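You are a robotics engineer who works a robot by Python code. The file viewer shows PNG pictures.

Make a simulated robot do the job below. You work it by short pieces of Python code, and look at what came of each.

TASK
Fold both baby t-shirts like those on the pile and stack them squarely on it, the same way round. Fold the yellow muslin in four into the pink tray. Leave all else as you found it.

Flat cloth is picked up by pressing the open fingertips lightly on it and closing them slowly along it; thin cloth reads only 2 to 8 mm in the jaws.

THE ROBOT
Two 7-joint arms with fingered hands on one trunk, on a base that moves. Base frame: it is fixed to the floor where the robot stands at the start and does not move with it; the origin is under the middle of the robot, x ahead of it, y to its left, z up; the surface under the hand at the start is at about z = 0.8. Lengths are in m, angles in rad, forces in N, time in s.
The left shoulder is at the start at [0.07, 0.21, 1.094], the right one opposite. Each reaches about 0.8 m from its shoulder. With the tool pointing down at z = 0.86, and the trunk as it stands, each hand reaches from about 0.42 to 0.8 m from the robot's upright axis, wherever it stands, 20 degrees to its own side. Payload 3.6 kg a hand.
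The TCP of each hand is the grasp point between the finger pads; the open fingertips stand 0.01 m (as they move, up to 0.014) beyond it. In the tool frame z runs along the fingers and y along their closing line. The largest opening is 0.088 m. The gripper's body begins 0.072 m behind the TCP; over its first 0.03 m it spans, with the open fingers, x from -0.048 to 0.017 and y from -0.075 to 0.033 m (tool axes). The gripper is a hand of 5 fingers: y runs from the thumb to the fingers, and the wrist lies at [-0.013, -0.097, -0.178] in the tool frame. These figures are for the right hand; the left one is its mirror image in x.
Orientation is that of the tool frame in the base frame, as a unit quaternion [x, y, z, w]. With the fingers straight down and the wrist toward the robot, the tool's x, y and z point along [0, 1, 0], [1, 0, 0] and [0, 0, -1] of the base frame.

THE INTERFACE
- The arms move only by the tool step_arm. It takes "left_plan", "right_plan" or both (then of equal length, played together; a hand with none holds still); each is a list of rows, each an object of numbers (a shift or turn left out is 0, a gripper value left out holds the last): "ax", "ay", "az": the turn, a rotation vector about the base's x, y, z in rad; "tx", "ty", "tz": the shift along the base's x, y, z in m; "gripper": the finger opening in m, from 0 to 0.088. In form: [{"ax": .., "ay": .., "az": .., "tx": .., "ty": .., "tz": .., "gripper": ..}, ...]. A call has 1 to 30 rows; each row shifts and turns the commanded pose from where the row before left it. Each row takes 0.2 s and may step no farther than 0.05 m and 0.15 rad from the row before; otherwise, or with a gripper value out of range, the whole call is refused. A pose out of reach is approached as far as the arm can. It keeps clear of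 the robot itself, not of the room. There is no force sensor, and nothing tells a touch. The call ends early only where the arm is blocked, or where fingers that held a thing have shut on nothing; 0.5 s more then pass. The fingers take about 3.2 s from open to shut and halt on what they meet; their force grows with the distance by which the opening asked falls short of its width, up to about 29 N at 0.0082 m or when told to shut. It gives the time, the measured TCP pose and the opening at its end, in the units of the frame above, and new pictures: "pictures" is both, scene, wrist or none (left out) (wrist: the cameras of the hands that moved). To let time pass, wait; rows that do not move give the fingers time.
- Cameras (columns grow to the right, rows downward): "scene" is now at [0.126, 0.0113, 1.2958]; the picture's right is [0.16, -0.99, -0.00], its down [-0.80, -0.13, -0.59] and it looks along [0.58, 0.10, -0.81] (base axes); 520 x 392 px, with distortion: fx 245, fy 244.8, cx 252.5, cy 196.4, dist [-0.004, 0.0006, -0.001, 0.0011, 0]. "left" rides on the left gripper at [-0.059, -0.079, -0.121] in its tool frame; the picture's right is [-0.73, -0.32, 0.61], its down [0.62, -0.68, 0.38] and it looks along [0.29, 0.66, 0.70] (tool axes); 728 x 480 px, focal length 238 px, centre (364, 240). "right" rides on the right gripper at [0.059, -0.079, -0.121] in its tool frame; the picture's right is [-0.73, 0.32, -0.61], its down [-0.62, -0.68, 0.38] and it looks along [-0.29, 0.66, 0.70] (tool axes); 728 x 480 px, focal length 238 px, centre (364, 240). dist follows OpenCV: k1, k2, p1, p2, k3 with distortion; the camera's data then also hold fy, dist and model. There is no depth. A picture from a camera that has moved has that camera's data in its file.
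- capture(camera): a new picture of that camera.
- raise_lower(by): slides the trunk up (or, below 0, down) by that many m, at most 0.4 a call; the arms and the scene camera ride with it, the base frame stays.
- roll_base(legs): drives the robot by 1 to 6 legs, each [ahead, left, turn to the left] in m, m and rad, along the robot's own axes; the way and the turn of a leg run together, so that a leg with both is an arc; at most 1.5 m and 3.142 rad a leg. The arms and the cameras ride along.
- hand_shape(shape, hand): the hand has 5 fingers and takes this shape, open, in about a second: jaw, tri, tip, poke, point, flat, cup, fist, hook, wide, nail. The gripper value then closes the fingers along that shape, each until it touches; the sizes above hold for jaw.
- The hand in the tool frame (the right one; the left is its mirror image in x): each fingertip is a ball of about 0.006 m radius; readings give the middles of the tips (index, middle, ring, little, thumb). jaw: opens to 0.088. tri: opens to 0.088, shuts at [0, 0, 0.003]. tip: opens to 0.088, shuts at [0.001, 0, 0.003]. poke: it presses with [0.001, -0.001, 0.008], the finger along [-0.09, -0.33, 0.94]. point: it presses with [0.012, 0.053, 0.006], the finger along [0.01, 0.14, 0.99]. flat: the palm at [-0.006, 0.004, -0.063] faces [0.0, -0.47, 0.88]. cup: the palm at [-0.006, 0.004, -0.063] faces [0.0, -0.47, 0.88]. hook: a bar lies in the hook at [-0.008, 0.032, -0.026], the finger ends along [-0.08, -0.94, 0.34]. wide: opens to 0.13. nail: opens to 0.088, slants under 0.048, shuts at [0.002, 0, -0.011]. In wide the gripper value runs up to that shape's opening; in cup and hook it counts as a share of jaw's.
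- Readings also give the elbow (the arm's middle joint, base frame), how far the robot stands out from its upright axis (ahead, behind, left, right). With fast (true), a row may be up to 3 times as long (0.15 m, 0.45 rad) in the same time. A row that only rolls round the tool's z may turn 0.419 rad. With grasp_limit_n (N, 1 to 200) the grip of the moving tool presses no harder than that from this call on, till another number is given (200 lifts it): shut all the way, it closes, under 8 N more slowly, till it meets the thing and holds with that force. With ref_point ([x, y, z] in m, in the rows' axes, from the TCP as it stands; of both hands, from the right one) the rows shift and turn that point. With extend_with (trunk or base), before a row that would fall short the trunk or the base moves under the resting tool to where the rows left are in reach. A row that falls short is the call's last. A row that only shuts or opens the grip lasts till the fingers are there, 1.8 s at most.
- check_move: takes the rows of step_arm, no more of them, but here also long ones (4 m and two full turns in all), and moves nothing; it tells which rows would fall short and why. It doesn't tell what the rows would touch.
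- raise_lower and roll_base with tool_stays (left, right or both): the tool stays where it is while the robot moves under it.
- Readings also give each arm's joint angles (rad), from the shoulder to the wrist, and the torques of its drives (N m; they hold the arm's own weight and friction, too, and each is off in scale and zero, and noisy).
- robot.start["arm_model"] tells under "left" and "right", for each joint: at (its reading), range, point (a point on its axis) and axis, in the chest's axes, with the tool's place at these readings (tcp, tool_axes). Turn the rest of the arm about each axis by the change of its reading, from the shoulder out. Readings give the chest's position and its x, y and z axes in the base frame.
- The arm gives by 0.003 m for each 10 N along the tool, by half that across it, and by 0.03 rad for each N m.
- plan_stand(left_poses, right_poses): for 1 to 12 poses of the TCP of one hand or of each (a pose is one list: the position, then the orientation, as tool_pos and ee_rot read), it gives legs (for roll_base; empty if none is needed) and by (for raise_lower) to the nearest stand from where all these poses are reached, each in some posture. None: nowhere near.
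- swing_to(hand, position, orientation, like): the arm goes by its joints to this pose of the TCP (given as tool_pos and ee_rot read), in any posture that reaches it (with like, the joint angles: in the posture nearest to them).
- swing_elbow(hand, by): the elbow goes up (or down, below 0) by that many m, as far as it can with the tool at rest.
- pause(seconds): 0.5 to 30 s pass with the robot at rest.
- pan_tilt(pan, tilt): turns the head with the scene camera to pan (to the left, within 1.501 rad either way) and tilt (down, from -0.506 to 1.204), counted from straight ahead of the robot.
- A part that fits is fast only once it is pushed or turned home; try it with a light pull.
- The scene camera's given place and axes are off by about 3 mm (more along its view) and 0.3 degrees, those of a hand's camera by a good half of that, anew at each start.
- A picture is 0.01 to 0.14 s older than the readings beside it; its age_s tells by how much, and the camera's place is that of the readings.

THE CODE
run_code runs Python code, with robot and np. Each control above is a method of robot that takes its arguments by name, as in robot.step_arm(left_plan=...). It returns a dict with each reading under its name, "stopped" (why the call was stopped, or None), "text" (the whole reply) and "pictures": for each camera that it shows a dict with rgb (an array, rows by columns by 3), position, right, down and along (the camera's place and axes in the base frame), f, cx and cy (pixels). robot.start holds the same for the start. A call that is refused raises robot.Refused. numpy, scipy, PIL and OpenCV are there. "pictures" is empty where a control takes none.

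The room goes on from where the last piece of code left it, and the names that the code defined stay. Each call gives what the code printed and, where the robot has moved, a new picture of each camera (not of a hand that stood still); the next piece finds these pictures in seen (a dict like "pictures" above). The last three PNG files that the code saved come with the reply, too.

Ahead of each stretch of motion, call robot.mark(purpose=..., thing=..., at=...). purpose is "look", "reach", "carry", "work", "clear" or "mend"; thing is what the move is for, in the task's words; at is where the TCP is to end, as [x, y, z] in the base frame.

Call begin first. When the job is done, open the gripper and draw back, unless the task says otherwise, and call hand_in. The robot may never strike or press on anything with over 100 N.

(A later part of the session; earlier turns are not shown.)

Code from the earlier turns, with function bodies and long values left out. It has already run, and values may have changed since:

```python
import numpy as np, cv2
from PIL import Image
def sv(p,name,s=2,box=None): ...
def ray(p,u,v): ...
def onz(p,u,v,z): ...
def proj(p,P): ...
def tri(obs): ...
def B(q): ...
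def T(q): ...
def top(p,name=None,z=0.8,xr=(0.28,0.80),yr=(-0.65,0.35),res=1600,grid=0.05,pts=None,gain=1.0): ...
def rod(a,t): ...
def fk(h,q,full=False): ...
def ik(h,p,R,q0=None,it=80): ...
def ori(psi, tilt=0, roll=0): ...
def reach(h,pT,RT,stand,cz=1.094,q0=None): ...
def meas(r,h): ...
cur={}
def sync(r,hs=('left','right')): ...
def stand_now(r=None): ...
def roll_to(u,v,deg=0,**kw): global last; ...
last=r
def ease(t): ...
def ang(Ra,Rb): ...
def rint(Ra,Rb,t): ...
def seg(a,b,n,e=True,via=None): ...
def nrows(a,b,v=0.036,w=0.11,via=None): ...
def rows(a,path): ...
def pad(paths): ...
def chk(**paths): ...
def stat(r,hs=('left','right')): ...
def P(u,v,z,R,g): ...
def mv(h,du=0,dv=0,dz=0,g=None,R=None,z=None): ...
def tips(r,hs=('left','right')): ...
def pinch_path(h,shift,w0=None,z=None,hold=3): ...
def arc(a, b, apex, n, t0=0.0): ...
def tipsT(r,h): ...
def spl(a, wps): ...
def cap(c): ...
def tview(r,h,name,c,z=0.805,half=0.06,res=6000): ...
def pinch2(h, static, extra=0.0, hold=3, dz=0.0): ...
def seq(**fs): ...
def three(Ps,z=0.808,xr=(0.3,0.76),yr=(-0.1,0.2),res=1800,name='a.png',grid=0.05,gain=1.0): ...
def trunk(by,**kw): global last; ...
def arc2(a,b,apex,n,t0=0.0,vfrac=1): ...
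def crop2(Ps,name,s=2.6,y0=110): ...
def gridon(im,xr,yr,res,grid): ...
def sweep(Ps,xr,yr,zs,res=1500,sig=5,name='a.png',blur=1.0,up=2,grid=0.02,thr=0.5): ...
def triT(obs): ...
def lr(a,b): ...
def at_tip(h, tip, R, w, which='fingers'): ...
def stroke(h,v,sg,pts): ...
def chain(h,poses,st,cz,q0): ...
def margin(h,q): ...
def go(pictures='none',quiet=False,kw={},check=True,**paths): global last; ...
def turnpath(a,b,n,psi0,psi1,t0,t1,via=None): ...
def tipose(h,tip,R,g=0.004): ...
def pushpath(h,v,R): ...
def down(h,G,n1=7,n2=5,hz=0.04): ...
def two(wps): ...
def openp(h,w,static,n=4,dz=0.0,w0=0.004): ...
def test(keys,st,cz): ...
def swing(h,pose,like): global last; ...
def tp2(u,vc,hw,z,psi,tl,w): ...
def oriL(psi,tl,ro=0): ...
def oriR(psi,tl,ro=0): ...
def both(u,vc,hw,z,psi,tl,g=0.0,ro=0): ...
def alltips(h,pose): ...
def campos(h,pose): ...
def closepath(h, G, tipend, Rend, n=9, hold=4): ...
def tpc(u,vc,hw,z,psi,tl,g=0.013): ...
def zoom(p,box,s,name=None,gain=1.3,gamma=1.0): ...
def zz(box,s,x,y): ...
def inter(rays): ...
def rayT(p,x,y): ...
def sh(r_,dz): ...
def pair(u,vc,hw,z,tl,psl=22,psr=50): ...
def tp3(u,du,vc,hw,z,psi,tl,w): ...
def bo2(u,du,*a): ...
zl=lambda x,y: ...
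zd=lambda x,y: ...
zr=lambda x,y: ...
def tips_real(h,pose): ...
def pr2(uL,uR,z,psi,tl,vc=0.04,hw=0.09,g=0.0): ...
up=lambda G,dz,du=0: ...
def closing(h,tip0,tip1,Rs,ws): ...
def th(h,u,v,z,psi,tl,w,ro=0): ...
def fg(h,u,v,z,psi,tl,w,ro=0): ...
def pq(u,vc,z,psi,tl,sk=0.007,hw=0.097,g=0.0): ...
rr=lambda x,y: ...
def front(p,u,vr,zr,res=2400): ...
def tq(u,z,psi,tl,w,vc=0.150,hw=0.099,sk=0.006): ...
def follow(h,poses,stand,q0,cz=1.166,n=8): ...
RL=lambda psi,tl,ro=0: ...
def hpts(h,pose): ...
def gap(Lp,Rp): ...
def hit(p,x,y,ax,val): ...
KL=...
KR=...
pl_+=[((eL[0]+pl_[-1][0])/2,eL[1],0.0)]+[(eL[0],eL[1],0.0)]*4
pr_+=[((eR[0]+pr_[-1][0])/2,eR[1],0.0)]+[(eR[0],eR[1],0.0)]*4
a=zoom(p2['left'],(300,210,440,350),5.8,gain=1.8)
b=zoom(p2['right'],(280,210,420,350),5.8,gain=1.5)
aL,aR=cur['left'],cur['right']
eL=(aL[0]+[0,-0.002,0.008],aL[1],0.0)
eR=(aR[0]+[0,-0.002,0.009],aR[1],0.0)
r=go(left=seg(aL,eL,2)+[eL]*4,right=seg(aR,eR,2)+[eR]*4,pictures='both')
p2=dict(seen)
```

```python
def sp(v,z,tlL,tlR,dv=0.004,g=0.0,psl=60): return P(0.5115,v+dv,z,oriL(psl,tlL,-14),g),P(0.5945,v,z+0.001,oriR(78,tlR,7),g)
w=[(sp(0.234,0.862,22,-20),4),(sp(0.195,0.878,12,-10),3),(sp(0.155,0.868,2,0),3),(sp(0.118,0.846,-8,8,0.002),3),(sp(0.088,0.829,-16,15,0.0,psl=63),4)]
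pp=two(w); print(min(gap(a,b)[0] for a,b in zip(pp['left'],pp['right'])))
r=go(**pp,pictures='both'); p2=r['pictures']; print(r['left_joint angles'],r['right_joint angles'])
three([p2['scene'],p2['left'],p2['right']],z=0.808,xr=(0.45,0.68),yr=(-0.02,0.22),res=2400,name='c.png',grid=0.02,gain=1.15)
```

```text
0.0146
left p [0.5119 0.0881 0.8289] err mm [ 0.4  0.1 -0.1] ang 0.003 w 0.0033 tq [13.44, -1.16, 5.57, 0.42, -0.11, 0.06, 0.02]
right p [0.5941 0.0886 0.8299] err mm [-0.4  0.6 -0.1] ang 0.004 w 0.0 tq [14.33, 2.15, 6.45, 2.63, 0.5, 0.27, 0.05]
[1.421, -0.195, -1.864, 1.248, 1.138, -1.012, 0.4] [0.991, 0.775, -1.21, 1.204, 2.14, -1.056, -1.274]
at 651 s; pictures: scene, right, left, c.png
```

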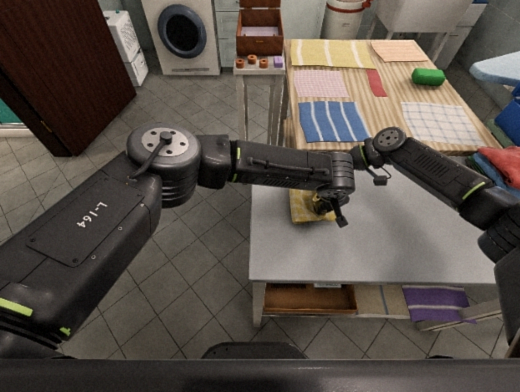

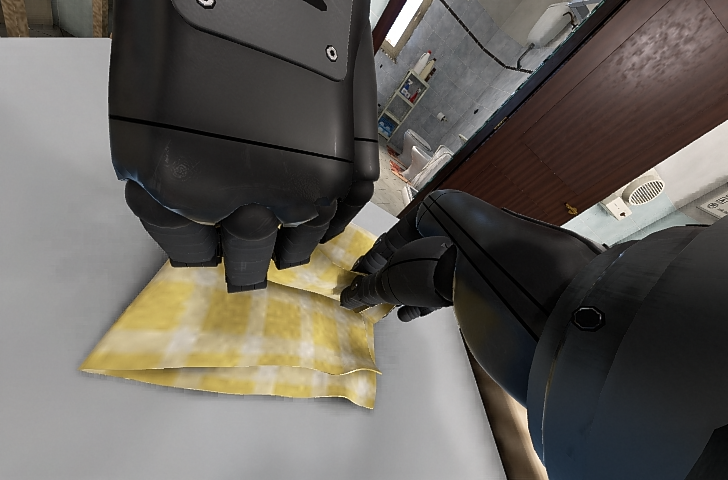

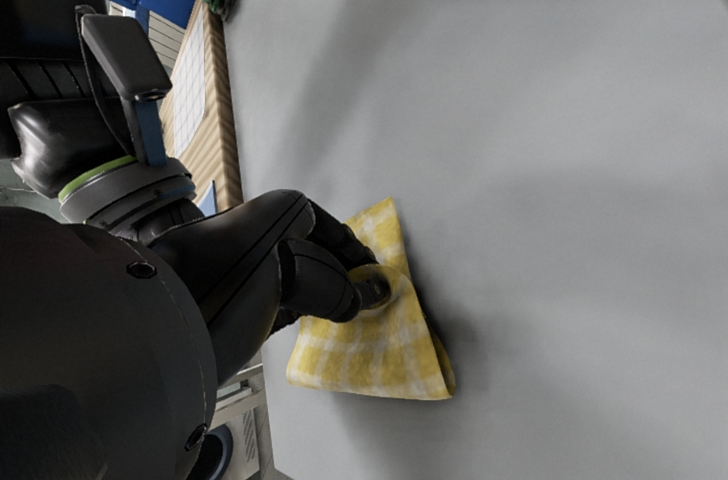

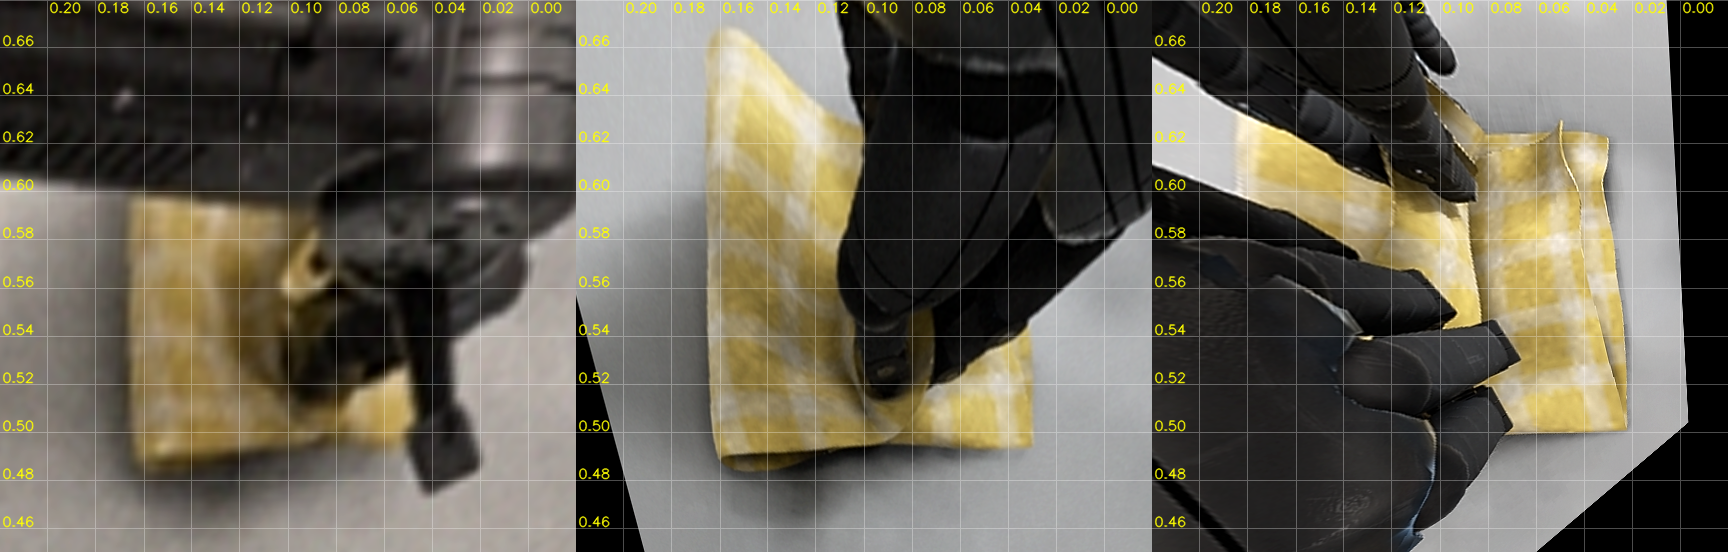

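```python
s0=sp(0.071,0.826,-18,16,0.0,psl=66)
print(tips_real('left',s0[0])[[0,4]].tolist(),tips_real('right',s0[1])[[0,4]].tolist())
def rq(v,z,tl,w,psl=76): return th('left',0.509,v,z,psl,-tl,w,-13),fg('right',0.597,v,z-0.001,82,tl,w,7)
s1=rq(0.076,0.826,14,0.02,72); s2=rq(0.071,0.822,8,0.04); s3=rq(0.047,0.818,2,0.04); s4=rq(0.040,0.856,0,0.04)
for s in (s1,s2,s3): print(tips_real('left',s[0])[[0,4]].tolist(),tips_real('right',s[1])[[0,4]].tolist(),gap(*s))
print(follow('left',[cur['left'],s0[0],s2[0],s3[0],s4[0]],stand_now(),last['left_joint angles']))
print(follow('right',[cur['right'],s0[1],s2[1],s3[1],s4[1]],stand_now(),last['right_joint angles']))
```

```text
[[0.5098, 0.0666, 0.8194], [0.51, 0.0781, 0.8252]] [[0.5909, 0.0779, 0.8249], [0.5938, 0.0657, 0.8221]]
[[0.5146, 0.0463, 0.8152], [0.5099, 0.0766, 0.825]] [[0.5904, 0.0763, 0.8243], [0.5914, 0.045, 0.8171]] (np.float64(0.0152), [0.553, 0.022, 0.867], [0.59, 0.015, 0.861])
[[0.5175, 0.0208, 0.8116], [0.51, 0.0714, 0.821]] [[0.5904, 0.0712, 0.8204], [0.5886, 0.0197, 0.8136]] (np.float64(0.0142), [0.552, 0.003, 0.867], [0.589, -0.001, 0.861])
[[0.5177, -0.004, 0.8129], [0.51, 0.0473, 0.817]] [[0.5903, 0.0471, 0.8165], [0.5885, -0.0048, 0.8151]] (np.float64(0.0162), [0.551, -0.016, 0.871], [0.589, -0.02, 0.865])
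[([1.39, -0.29, -1.86, 1.08, 1.21, -1.01, 0.25], np.float64(0.0001)), ([1.34, -0.25, -1.84, 1.11, 1.17, -0.8, 0.12], np.float64(0.0001)), ([1.3, -0.26, -1.83, 1.08, 1.09, -0.7, 0.17], np.float64(0.0001)), ([1.37, -0.24, -1.79, 1.16, 1.1, -0.73, 0.21], np.float64(0.0))]
[([0.98, 0.77, -1.19, 1.12, 2.18, -1.11, -1.36], np.float64(0.0)), ([1.04, 0.76, -1.25, 1.07, 2.09, -1.2, -1.35], np.float64(0.0001)), ([1.09, 0.78, -1.3, 1.07, 2.02, -1.22, -1.31], np.float64(0.0)), ([1.16, 0.83, -1.3, 1.15, 1.99, -1.27, -1.22], np.float64(0.0))]
at 651 s; pictures: none, as the robot has not moved
```

```python
pp=two([(s0,3),(s1,4),(s2,3)])
robot.mark(purpose='clear',thing='yellow muslin',at=B(s4[1][0]).tolist())
r=go(**pp,pictures='both'); p2=r['pictures']
a=zoom(p2['left'],(270,170,500,430),3.5,gain=1.3); b=zoom(p2['right'],(170,170,430,430),3.5,gain=1.1)
Image.fromarray(np.hstack([a,b])).save('a.png')
three([p2['scene'],p2['left'],p2['right']],z=0.81,xr=(0.45,0.68),yr=(-0.02,0.22),res=2400,name='c.png',grid=0.02,gain=1.15)
```

```text
left p [0.5146 0.0455 0.8202] err mm [-0.4  0.3 -0. ] ang 0.004 w 0.0394 tq [12.72, -3.35, 5.12, 1.83, -0.23, 0.33, -0.01]
right p [0.5914 0.0452 0.8204] err mm [-0.3 -0.1 -0.2] ang 0.002 w 0.0376 tq [14.6, 2.34, 6.1, 2.06, 0.52, -0.01, 0.07]
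at 653 s; pictures: scene, right, left, a.png, c.png
```

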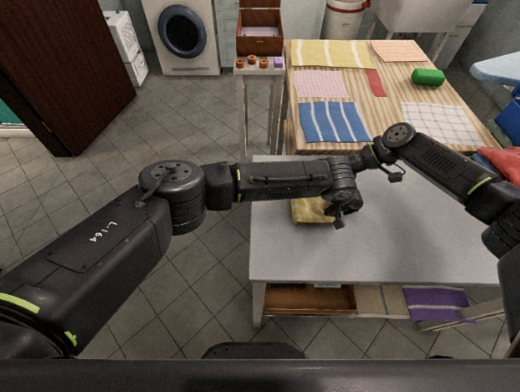

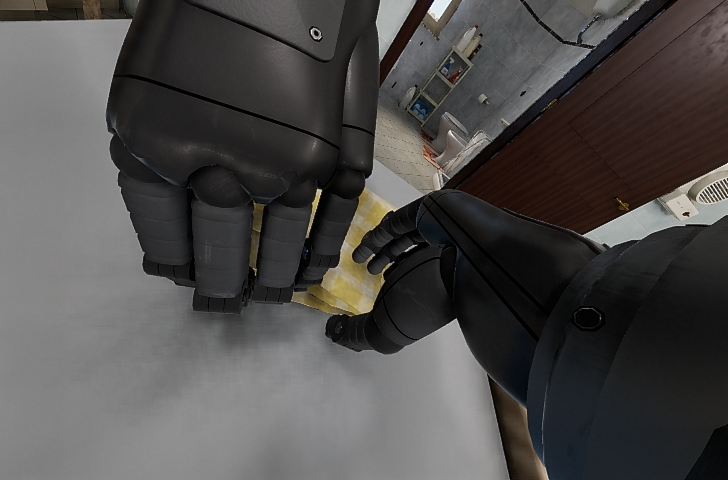

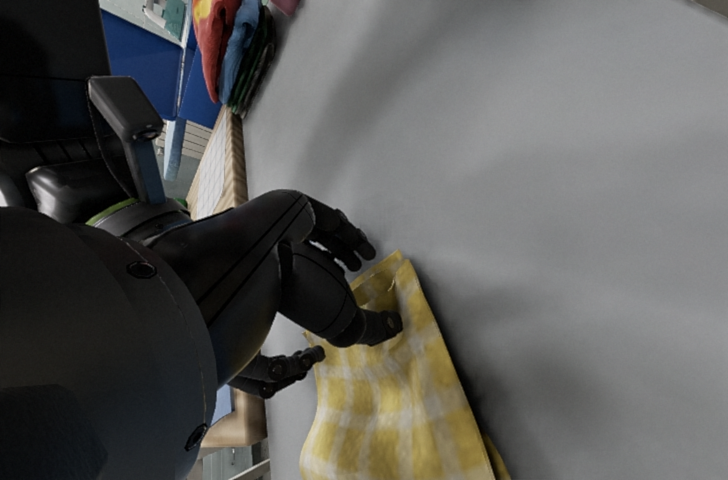

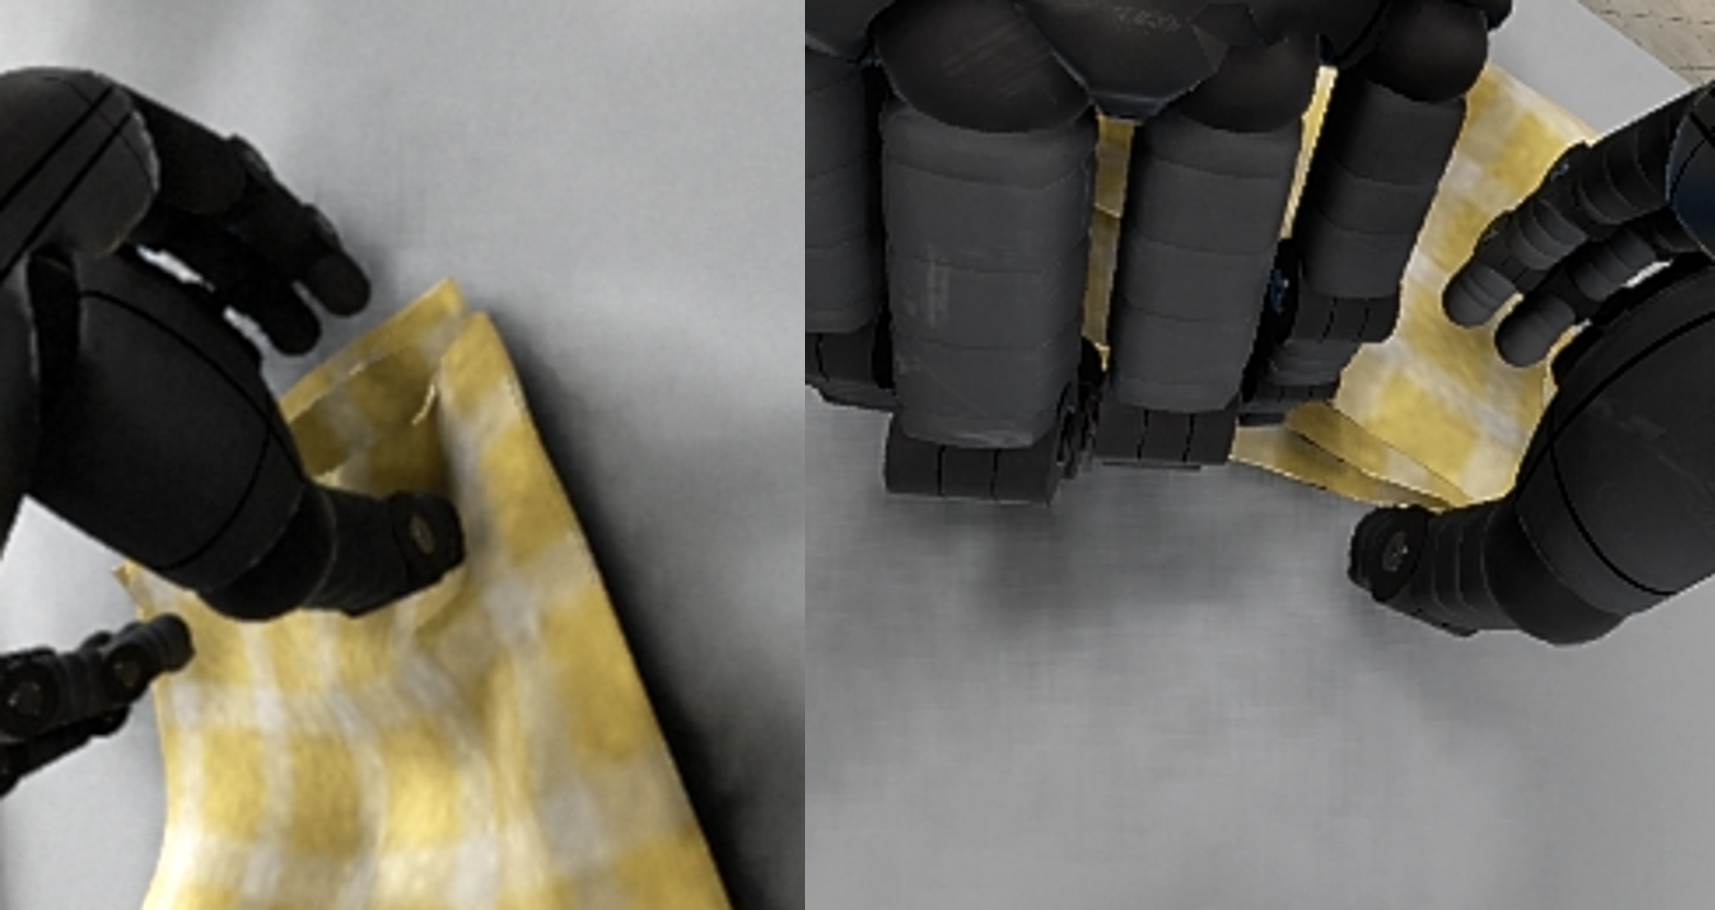

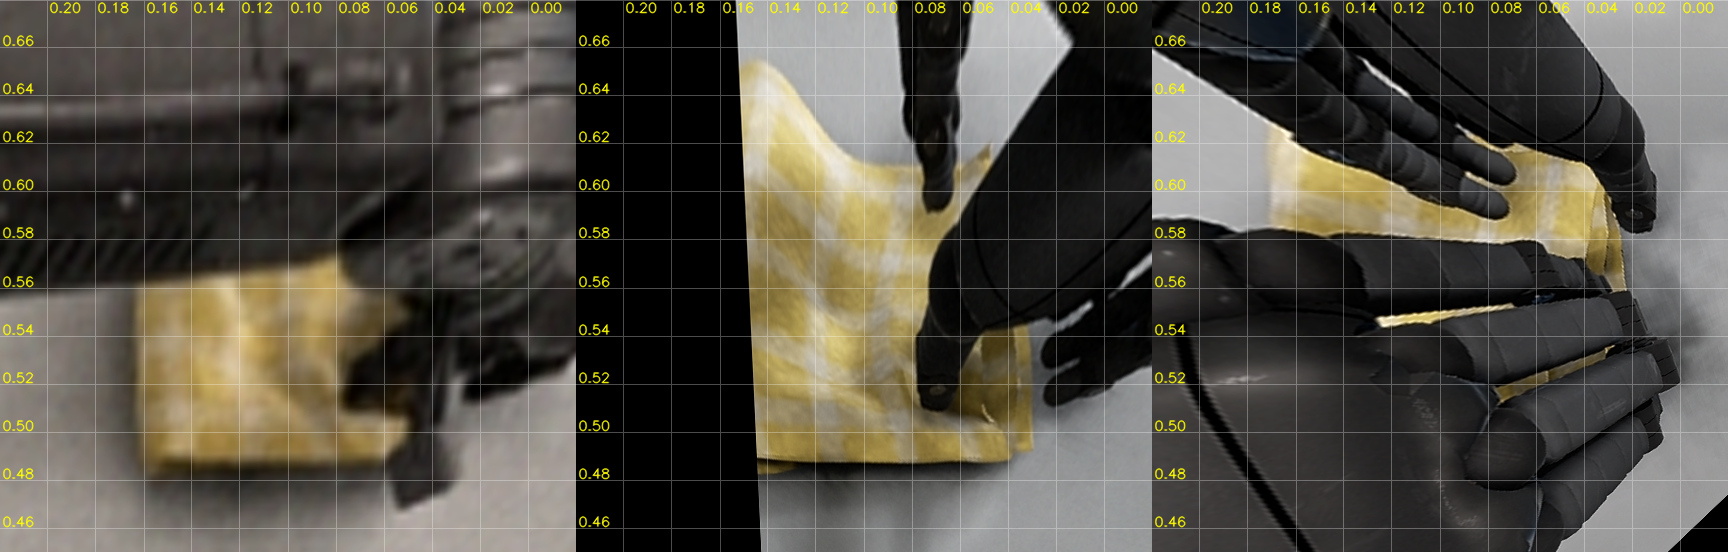

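```python
GL=th('left',0.510,0.180,0.8068,66,8,0.044,-12); GR=fg('right',0.596,0.180,0.8070,80,-8,0.044,4)
print(tips_real('left',GL).tolist()); print(tips_real('right',GR).tolist(),gap(GL,GR))
aL,aR=cur['left'],cur['right']
s1=((aL[0]+[0,-0.002,0.03],aL[1],0.044),(aR[0]+[0,-0.002,0.03],aR[1],0.044))
s2=((GL[0]+[0,-0.06,0.056],rint(aL[1],GL[1],0.6),0.044),(GR[0]+[0,-0.06,0.056],rint(aR[1],GR[1],0.6),0.044))
s3=(up(GL,0.042),up(GR,0.042))
pp=two([(s1,3),(s2,4),(s3,4)]); print(min(gap(a,b)[0] for a,b in zip(pp['left'],pp['right'])))
robot.mark(purpose='reach',thing='yellow muslin',at=B(GR[0]).tolist())
r=go(**pp,pictures='both'); p2=r['pictures']; print(r['left_joint angles'],r['right_joint angles'])
three([p2['scene'],p2['left'],p2['right']],z=0.81,xr=(0.45,0.68),yr=(-0.02,0.22),res=2400,name='c.png',grid=0.02,gain=1.15)
a=zoom(p2['left'],(290,130,520,390),3.5,gain=1.3); b=zoom(p2['right'],(170,220,430,480),3.5,gain=1.1)
Image.fromarray(np.hstack([a,b])).save('a.png')
```

```text
[[0.529, 0.1276, 0.8114], [0.5405, 0.133, 0.8159], [0.5525, 0.1381, 0.8216], [0.5623, 0.1439, 0.8341], [0.511, 0.1803, 0.8058]]
[[0.5894, 0.1802, 0.8063], [0.6026, 0.1784, 0.8071], [0.6167, 0.1772, 0.8087], [0.6311, 0.1763, 0.8175], [0.5851, 0.1251, 0.8147]] (np.float64(0.0045), [0.56, 0.132, 0.871], [0.584, 0.12, 0.866])
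0.0042
left p [0.5209 0.1548 0.8544] err mm [-0.1  0.5 -0.3] ang 0.002 w 0.0431 tq [13.18, -1.53, 5.82, 2.4, -0.2, 0.24, 0.02]
right p [0.5891 0.1536 0.8561] err mm [-0.4  0.2  0.1] ang 0.005 w 0.0425 tq [14.63, 0.4, 6.93, 2.22, 0.31, 0.36, 0.04]
[1.127, 0.305, -1.545, 1.754, 0.649, -0.859, 0.408] [1.239, 0.625, -1.428, 1.384, 1.693, -1.105, -0.702]
at 656 s; pictures: scene, right, left, c.png, a.png
```

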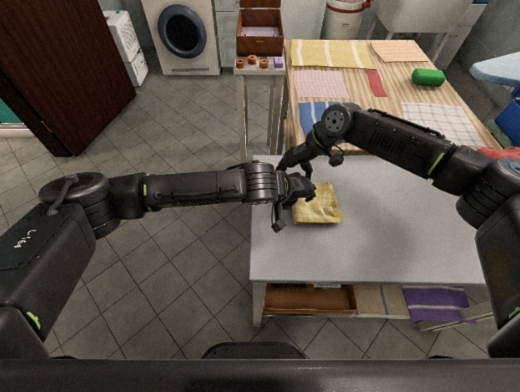

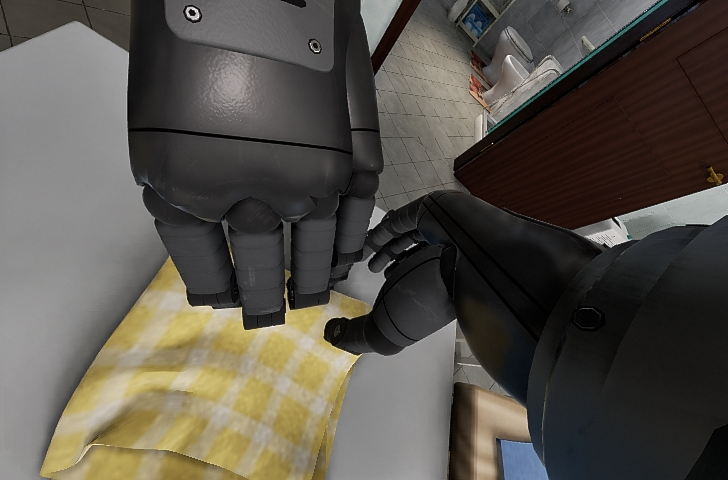

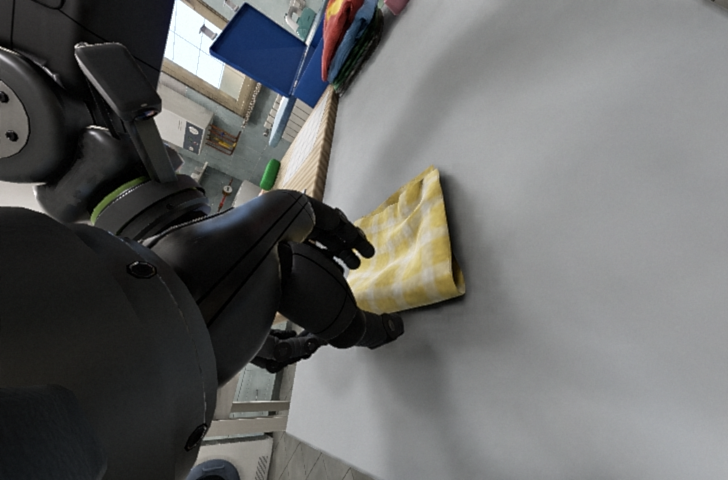

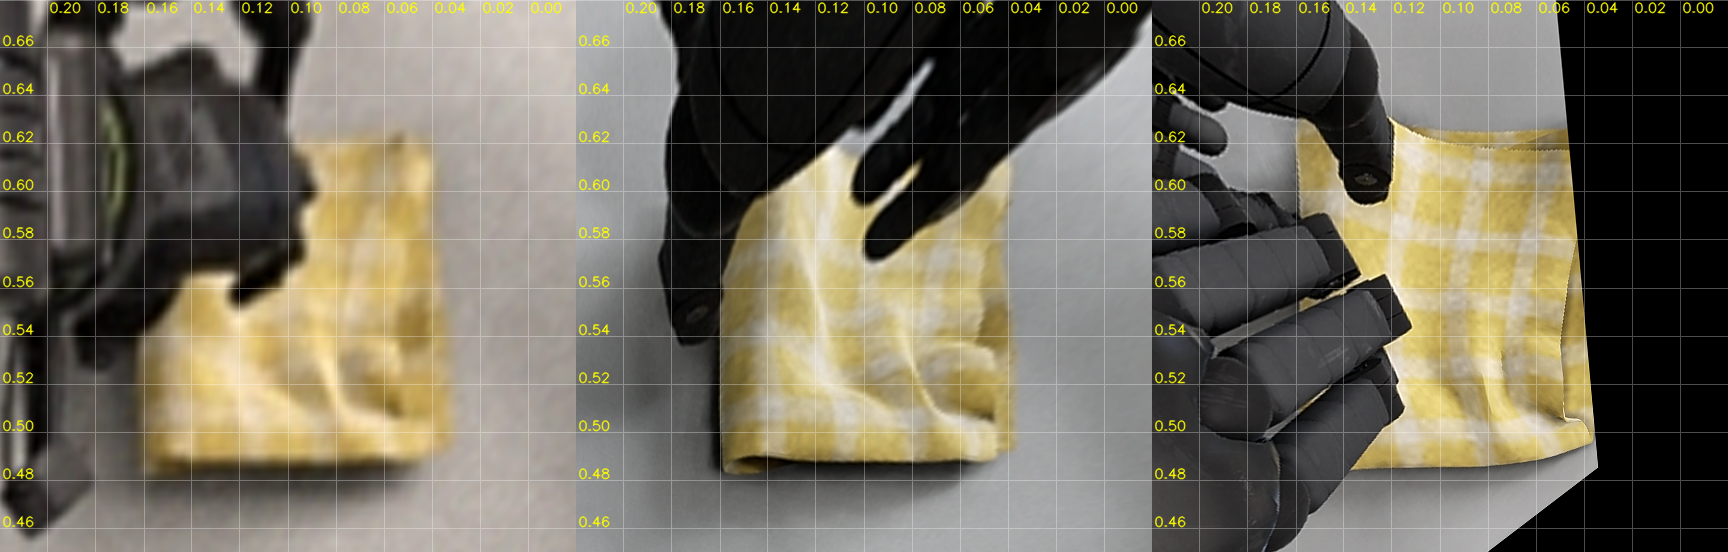

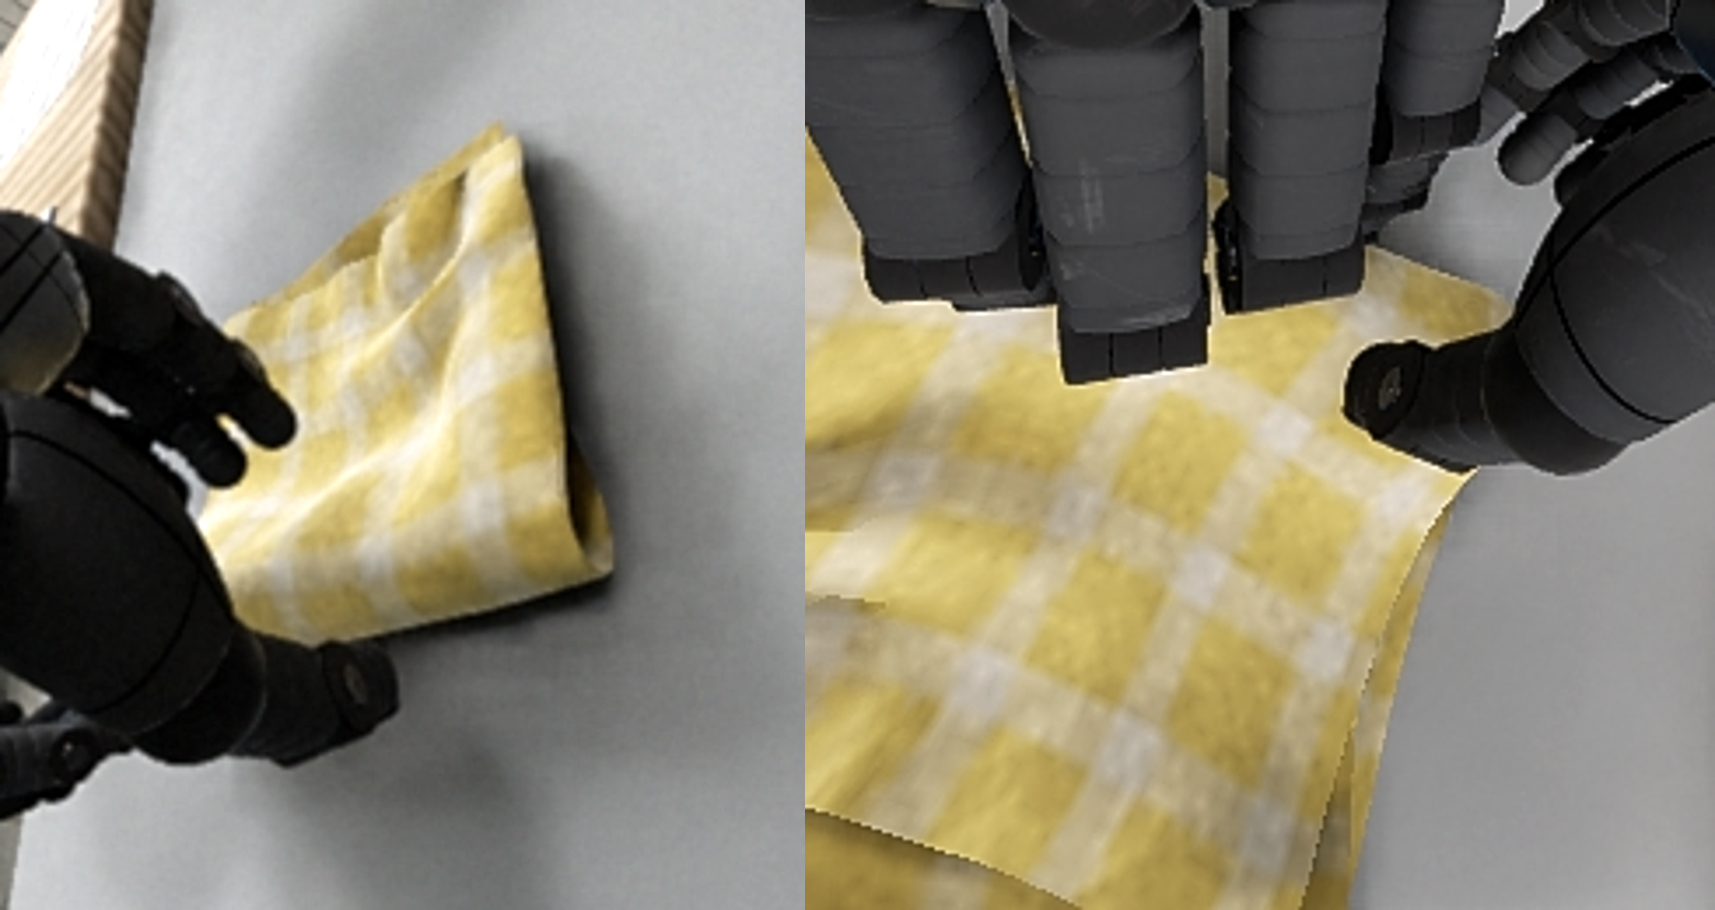

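```python
KL=np.array([(0.502,0.176,0.8078,72,7,0.044,-11),(0.504,0.160,0.8078,72,11,0.026,-11),(0.506,0.148,0.808,72,18,0.0128,-11)])
KR=np.array([(0.599,0.176,0.8075,81,-7,0.044,4),(0.598,0.160,0.8075,81,-11,0.026,4),(0.597,0.148,0.808,81,-18,0.0128,4)])
GL=th('left',*KL[0]); GR=fg('right',*KR[0]); print(tips_real('left',GL)[[0,1,4]].tolist(),tips_real('right',GR)[[0,1,4]].tolist())
pp=two([((up(GL,0.016),up(GR,0.016)),3),((GL,GR),3)])
for t in np.linspace(0,2,8)[1:]:
    pp['left'].append(th('left',*[np.interp(t,range(3),KL[:,i]) for i in range(7)])); pp['right'].append(fg('right',*[np.interp(t,range(3),KR[:,i]) for i in range(7)]))
eL=th('left',0.507,0.143,0.810,72,22,0.008,-11); eR=fg('right',0.597,0.143,0.810,81,-22,0.008,4)
for h,e in (('left',eL),('right',eR)): pp[h]+=[((e[0]+pp[h][-1][0])/2,e[1],0.0)]+[(e[0],e[1],0.0)]*4
print([gap(a,b)[0] for a,b in zip(pp['left'],pp['right'])][::3])
r=go(**pp,pictures='both'); p2=r['pictures']
print(tipsT(r,'left').tolist(),tipsT(r,'right').tolist())
a=zoom(p2['left'],(290,170,490,370),4.2,gain=1.5); b=zoom(p2['right'],(230,200,430,400),4.2,gain=1.2)
Image.fromarray(np.hstack([a,b])).save('a.png')
```

```text
[[0.5154, 0.1218, 0.8115], [0.5275, 0.1259, 0.8158], [0.503, 0.1762, 0.8068]] [[0.5924, 0.1761, 0.8068], [0.6057, 0.1745, 0.8076], [0.589, 0.1208, 0.8143]]
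[np.float64(0.0106), np.float64(0.0182), np.float64(0.0198), np.float64(0.0246), np.float64(0.0293), np.float64(0.0326)]
left p [0.5099 0.1341 0.8155] err mm [ 0.5 -0.2 -0.3] ang 0.005 w 0.0079 tq [10.33, -1.43, 4.57, 3.79, -0.05, 0.27, 0.08]
right p [0.5933 0.1352 0.8172] err mm [-0.7 -0.   0.5] ang 0.006 w 0.0068 tq [15.89, 0.34, 6.58, 1.52, 0.05, 0.25, -0.03]
[[0.5091, 0.1237, 0.815], [0.5216, 0.1283, 0.8187], [0.5327, 0.1367, 0.8223], [0.5417, 0.1444, 0.8341], [0.5088, 0.1372, 0.8129]] [[0.5889, 0.1425, 0.8106], [0.6041, 0.1414, 0.8111], [0.6153, 0.1347, 0.8134], [0.6305, 0.1365, 0.8219], [0.5915, 0.1314, 0.8174]]
at 661 s; pictures: scene, right, left, a.png
```

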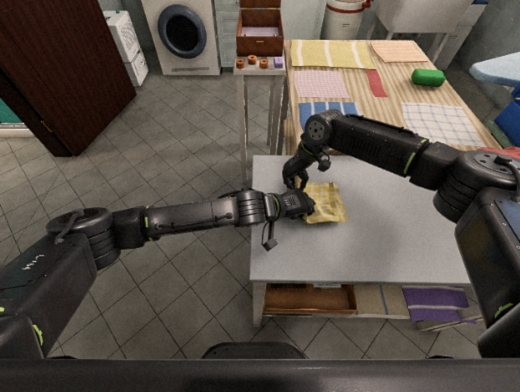

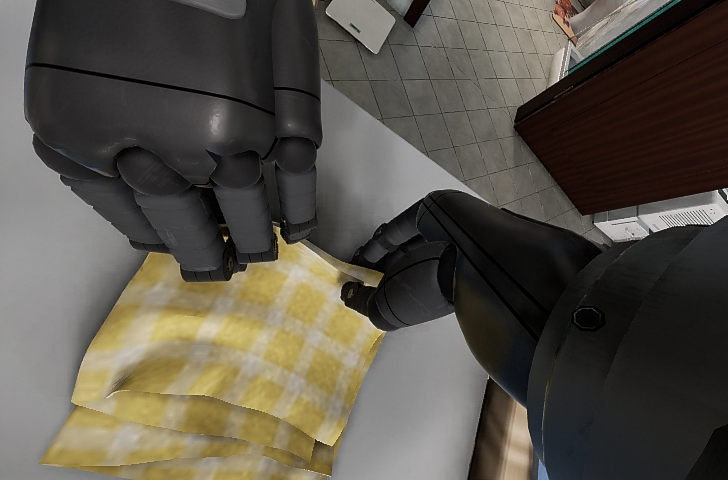

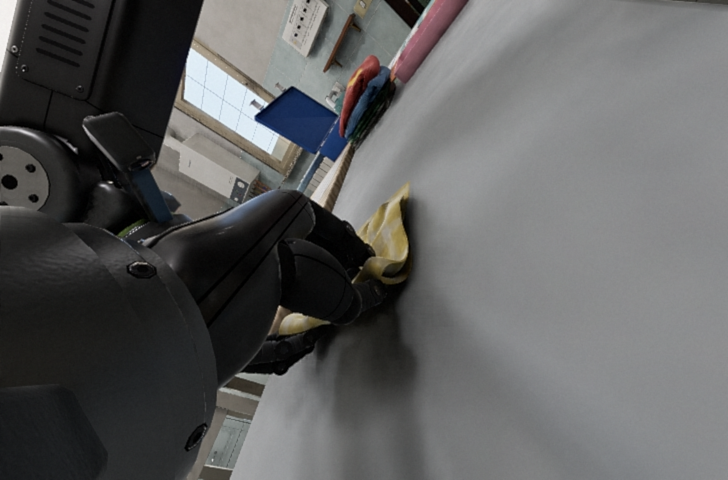

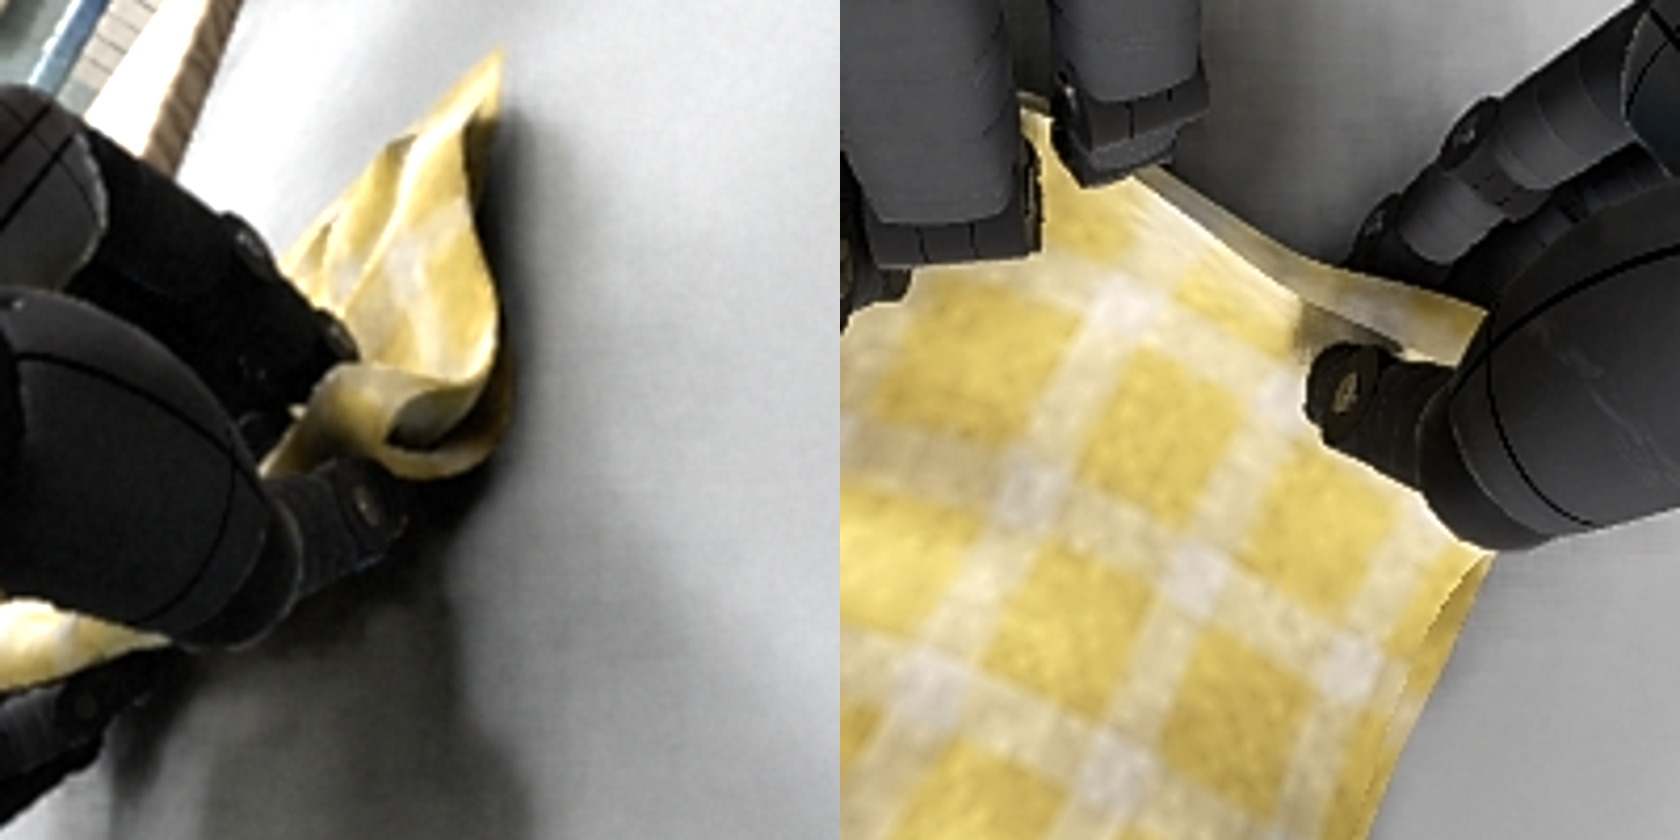

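```python
three([p2['scene'],p2['right']],z=0.806,xr=(0.46,0.66),yr=(-0.01,0.19),res=4000,name='c.png',grid=0.02,gain=1.15)
```

```text
at 661 s; pictures: c.png
```

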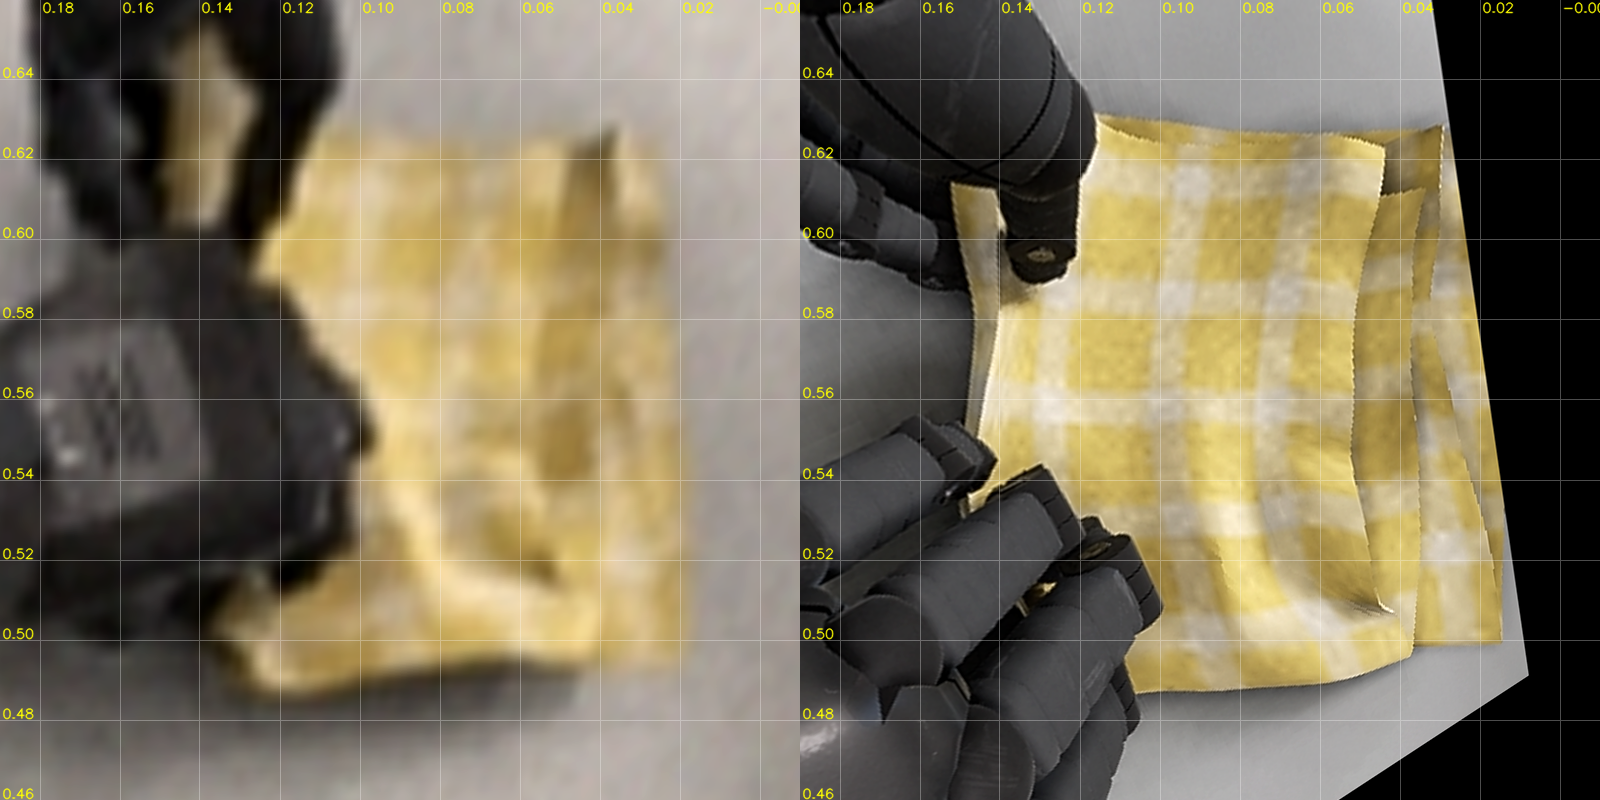

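```python
aL,aR=cur['left'],cur['right']; print(aL[0],aR[0])
def cp(du,v,z,tl,rl=-11,rr=3,g=0.0): return P(0.5095+du,v,z,oriL(70,tl,rl),g),P(0.594+du,v+0.001,z+0.001,oriR(79,-tl,rr),g)
w=[(cp(0,0.122,0.86,21),4),(cp(-0.008,0.085,0.93,18),4),(cp(-0.02,0.07,1.03,14),7)]
print(follow('left',[aL]+[x[0][0] for x in w],stand_now(),last['left_joint angles']))
print(follow('right',[aR]+[x[0][1] for x in w],stand_now(),last['right_joint angles']))
robot.mark(purpose='carry',thing='yellow muslin',at=B([0.475,-0.44,0.82]).tolist())
r=go(**two(w),pictures='both'); p2=r['pictures']; print(r['left_joint angles'],r['right_joint angles'])
```

```text
[0.50941821 0.13432258 0.81575367] [0.59396924 0.13528058 0.8166502 ]
[([0.98, 0.3, -1.46, 1.74, 0.51, -0.65, 0.38], np.float64(0.0001)), ([1.12, 0.18, -1.42, 1.77, 0.63, -0.86, 0.41], np.float64(0.0002)), ([1.34, 0.08, -1.31, 1.77, 0.87, -1.09, 0.42], np.float64(0.0))]
[([1.33, 0.58, -1.52, 1.32, 1.6, -1.24, -0.64], np.float64(0.0)), ([1.42, 0.73, -1.45, 1.45, 1.7, -1.34, -0.66], np.float64(0.0001)), ([1.69, 0.82, -1.57, 1.51, 1.93, -1.38, -0.66], np.float64(0.0))]
left p [0.4897 0.0694 1.0293] err mm [ 0.2 -0.6 -0.7] ang 0.002 w 0.0057 tq [13.37, -1.99, 6.15, 1.79, -0.09, 0.44, 0.11]
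right p [0.5739 0.0698 1.0304] err mm [-0.1 -1.2 -0.6] ang 0.005 w 0.0068 tq [14.61, -2.79, 7.15, -0.91, 0.03, 0.4, -0.01]
[1.36, 0.093, -1.33, 1.799, 0.871, -1.086, 0.442] [1.866, 0.819, -1.813, 1.532, 2.063, -1.272, -0.695]
at 665 s; pictures: scene, right, left
```

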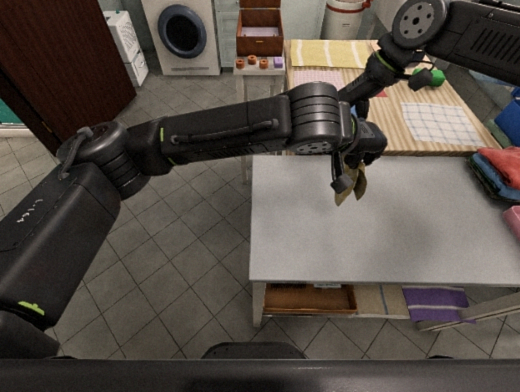

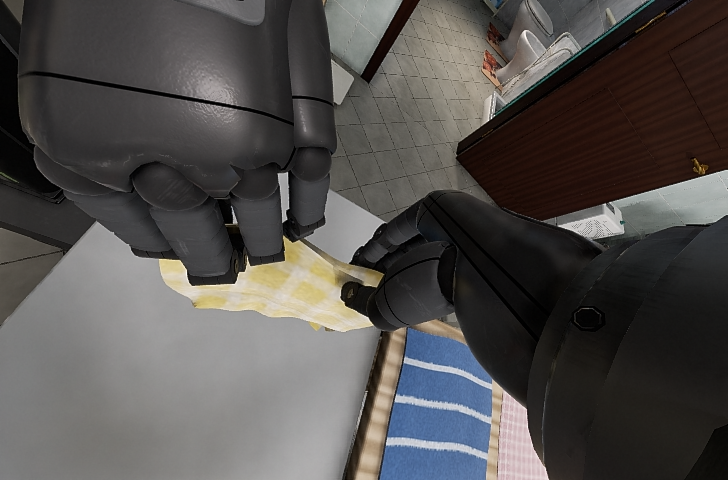

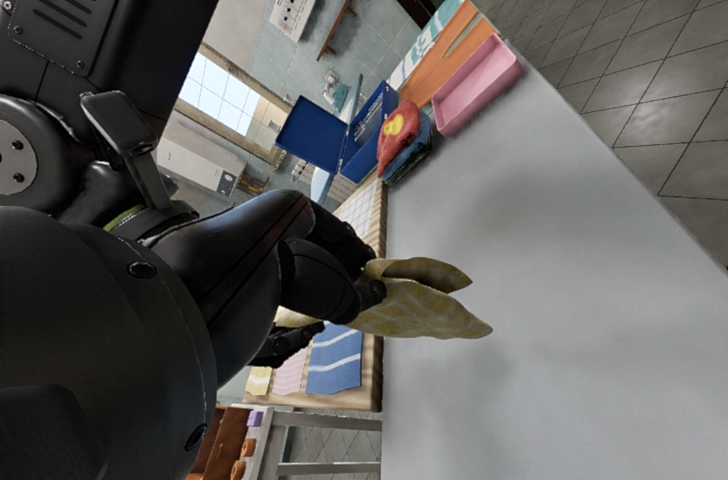

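```python
print(last['right_elbow'],last['stands out'])
r=roll_to(-0.055,-0.31,1.0)
print(cur['left'][0],cur['right'][0],r['left_grip_width'],r['right_grip_width'])
ps=cap('scene'); pl=cap('left'); pr=cap('right')
three([ps,pl,pr],z=0.838,xr=(0.32,0.62),yr=(-0.62,-0.35),res=2000,name='c.png',grid=0.02,gain=1.1)
```

```text
[0.37, -0.059, 1.227] [0.59, 0.27, 0.27, 0.49]
stand [-0.0541 -0.3277  0.5157] None
[ 0.38909991 -0.5188419   1.0295    ] [ 0.47292991 -0.51853991  1.0308    ] 0.0055 0.0068
at 670 s; pictures: scene, right, left, c.png
```

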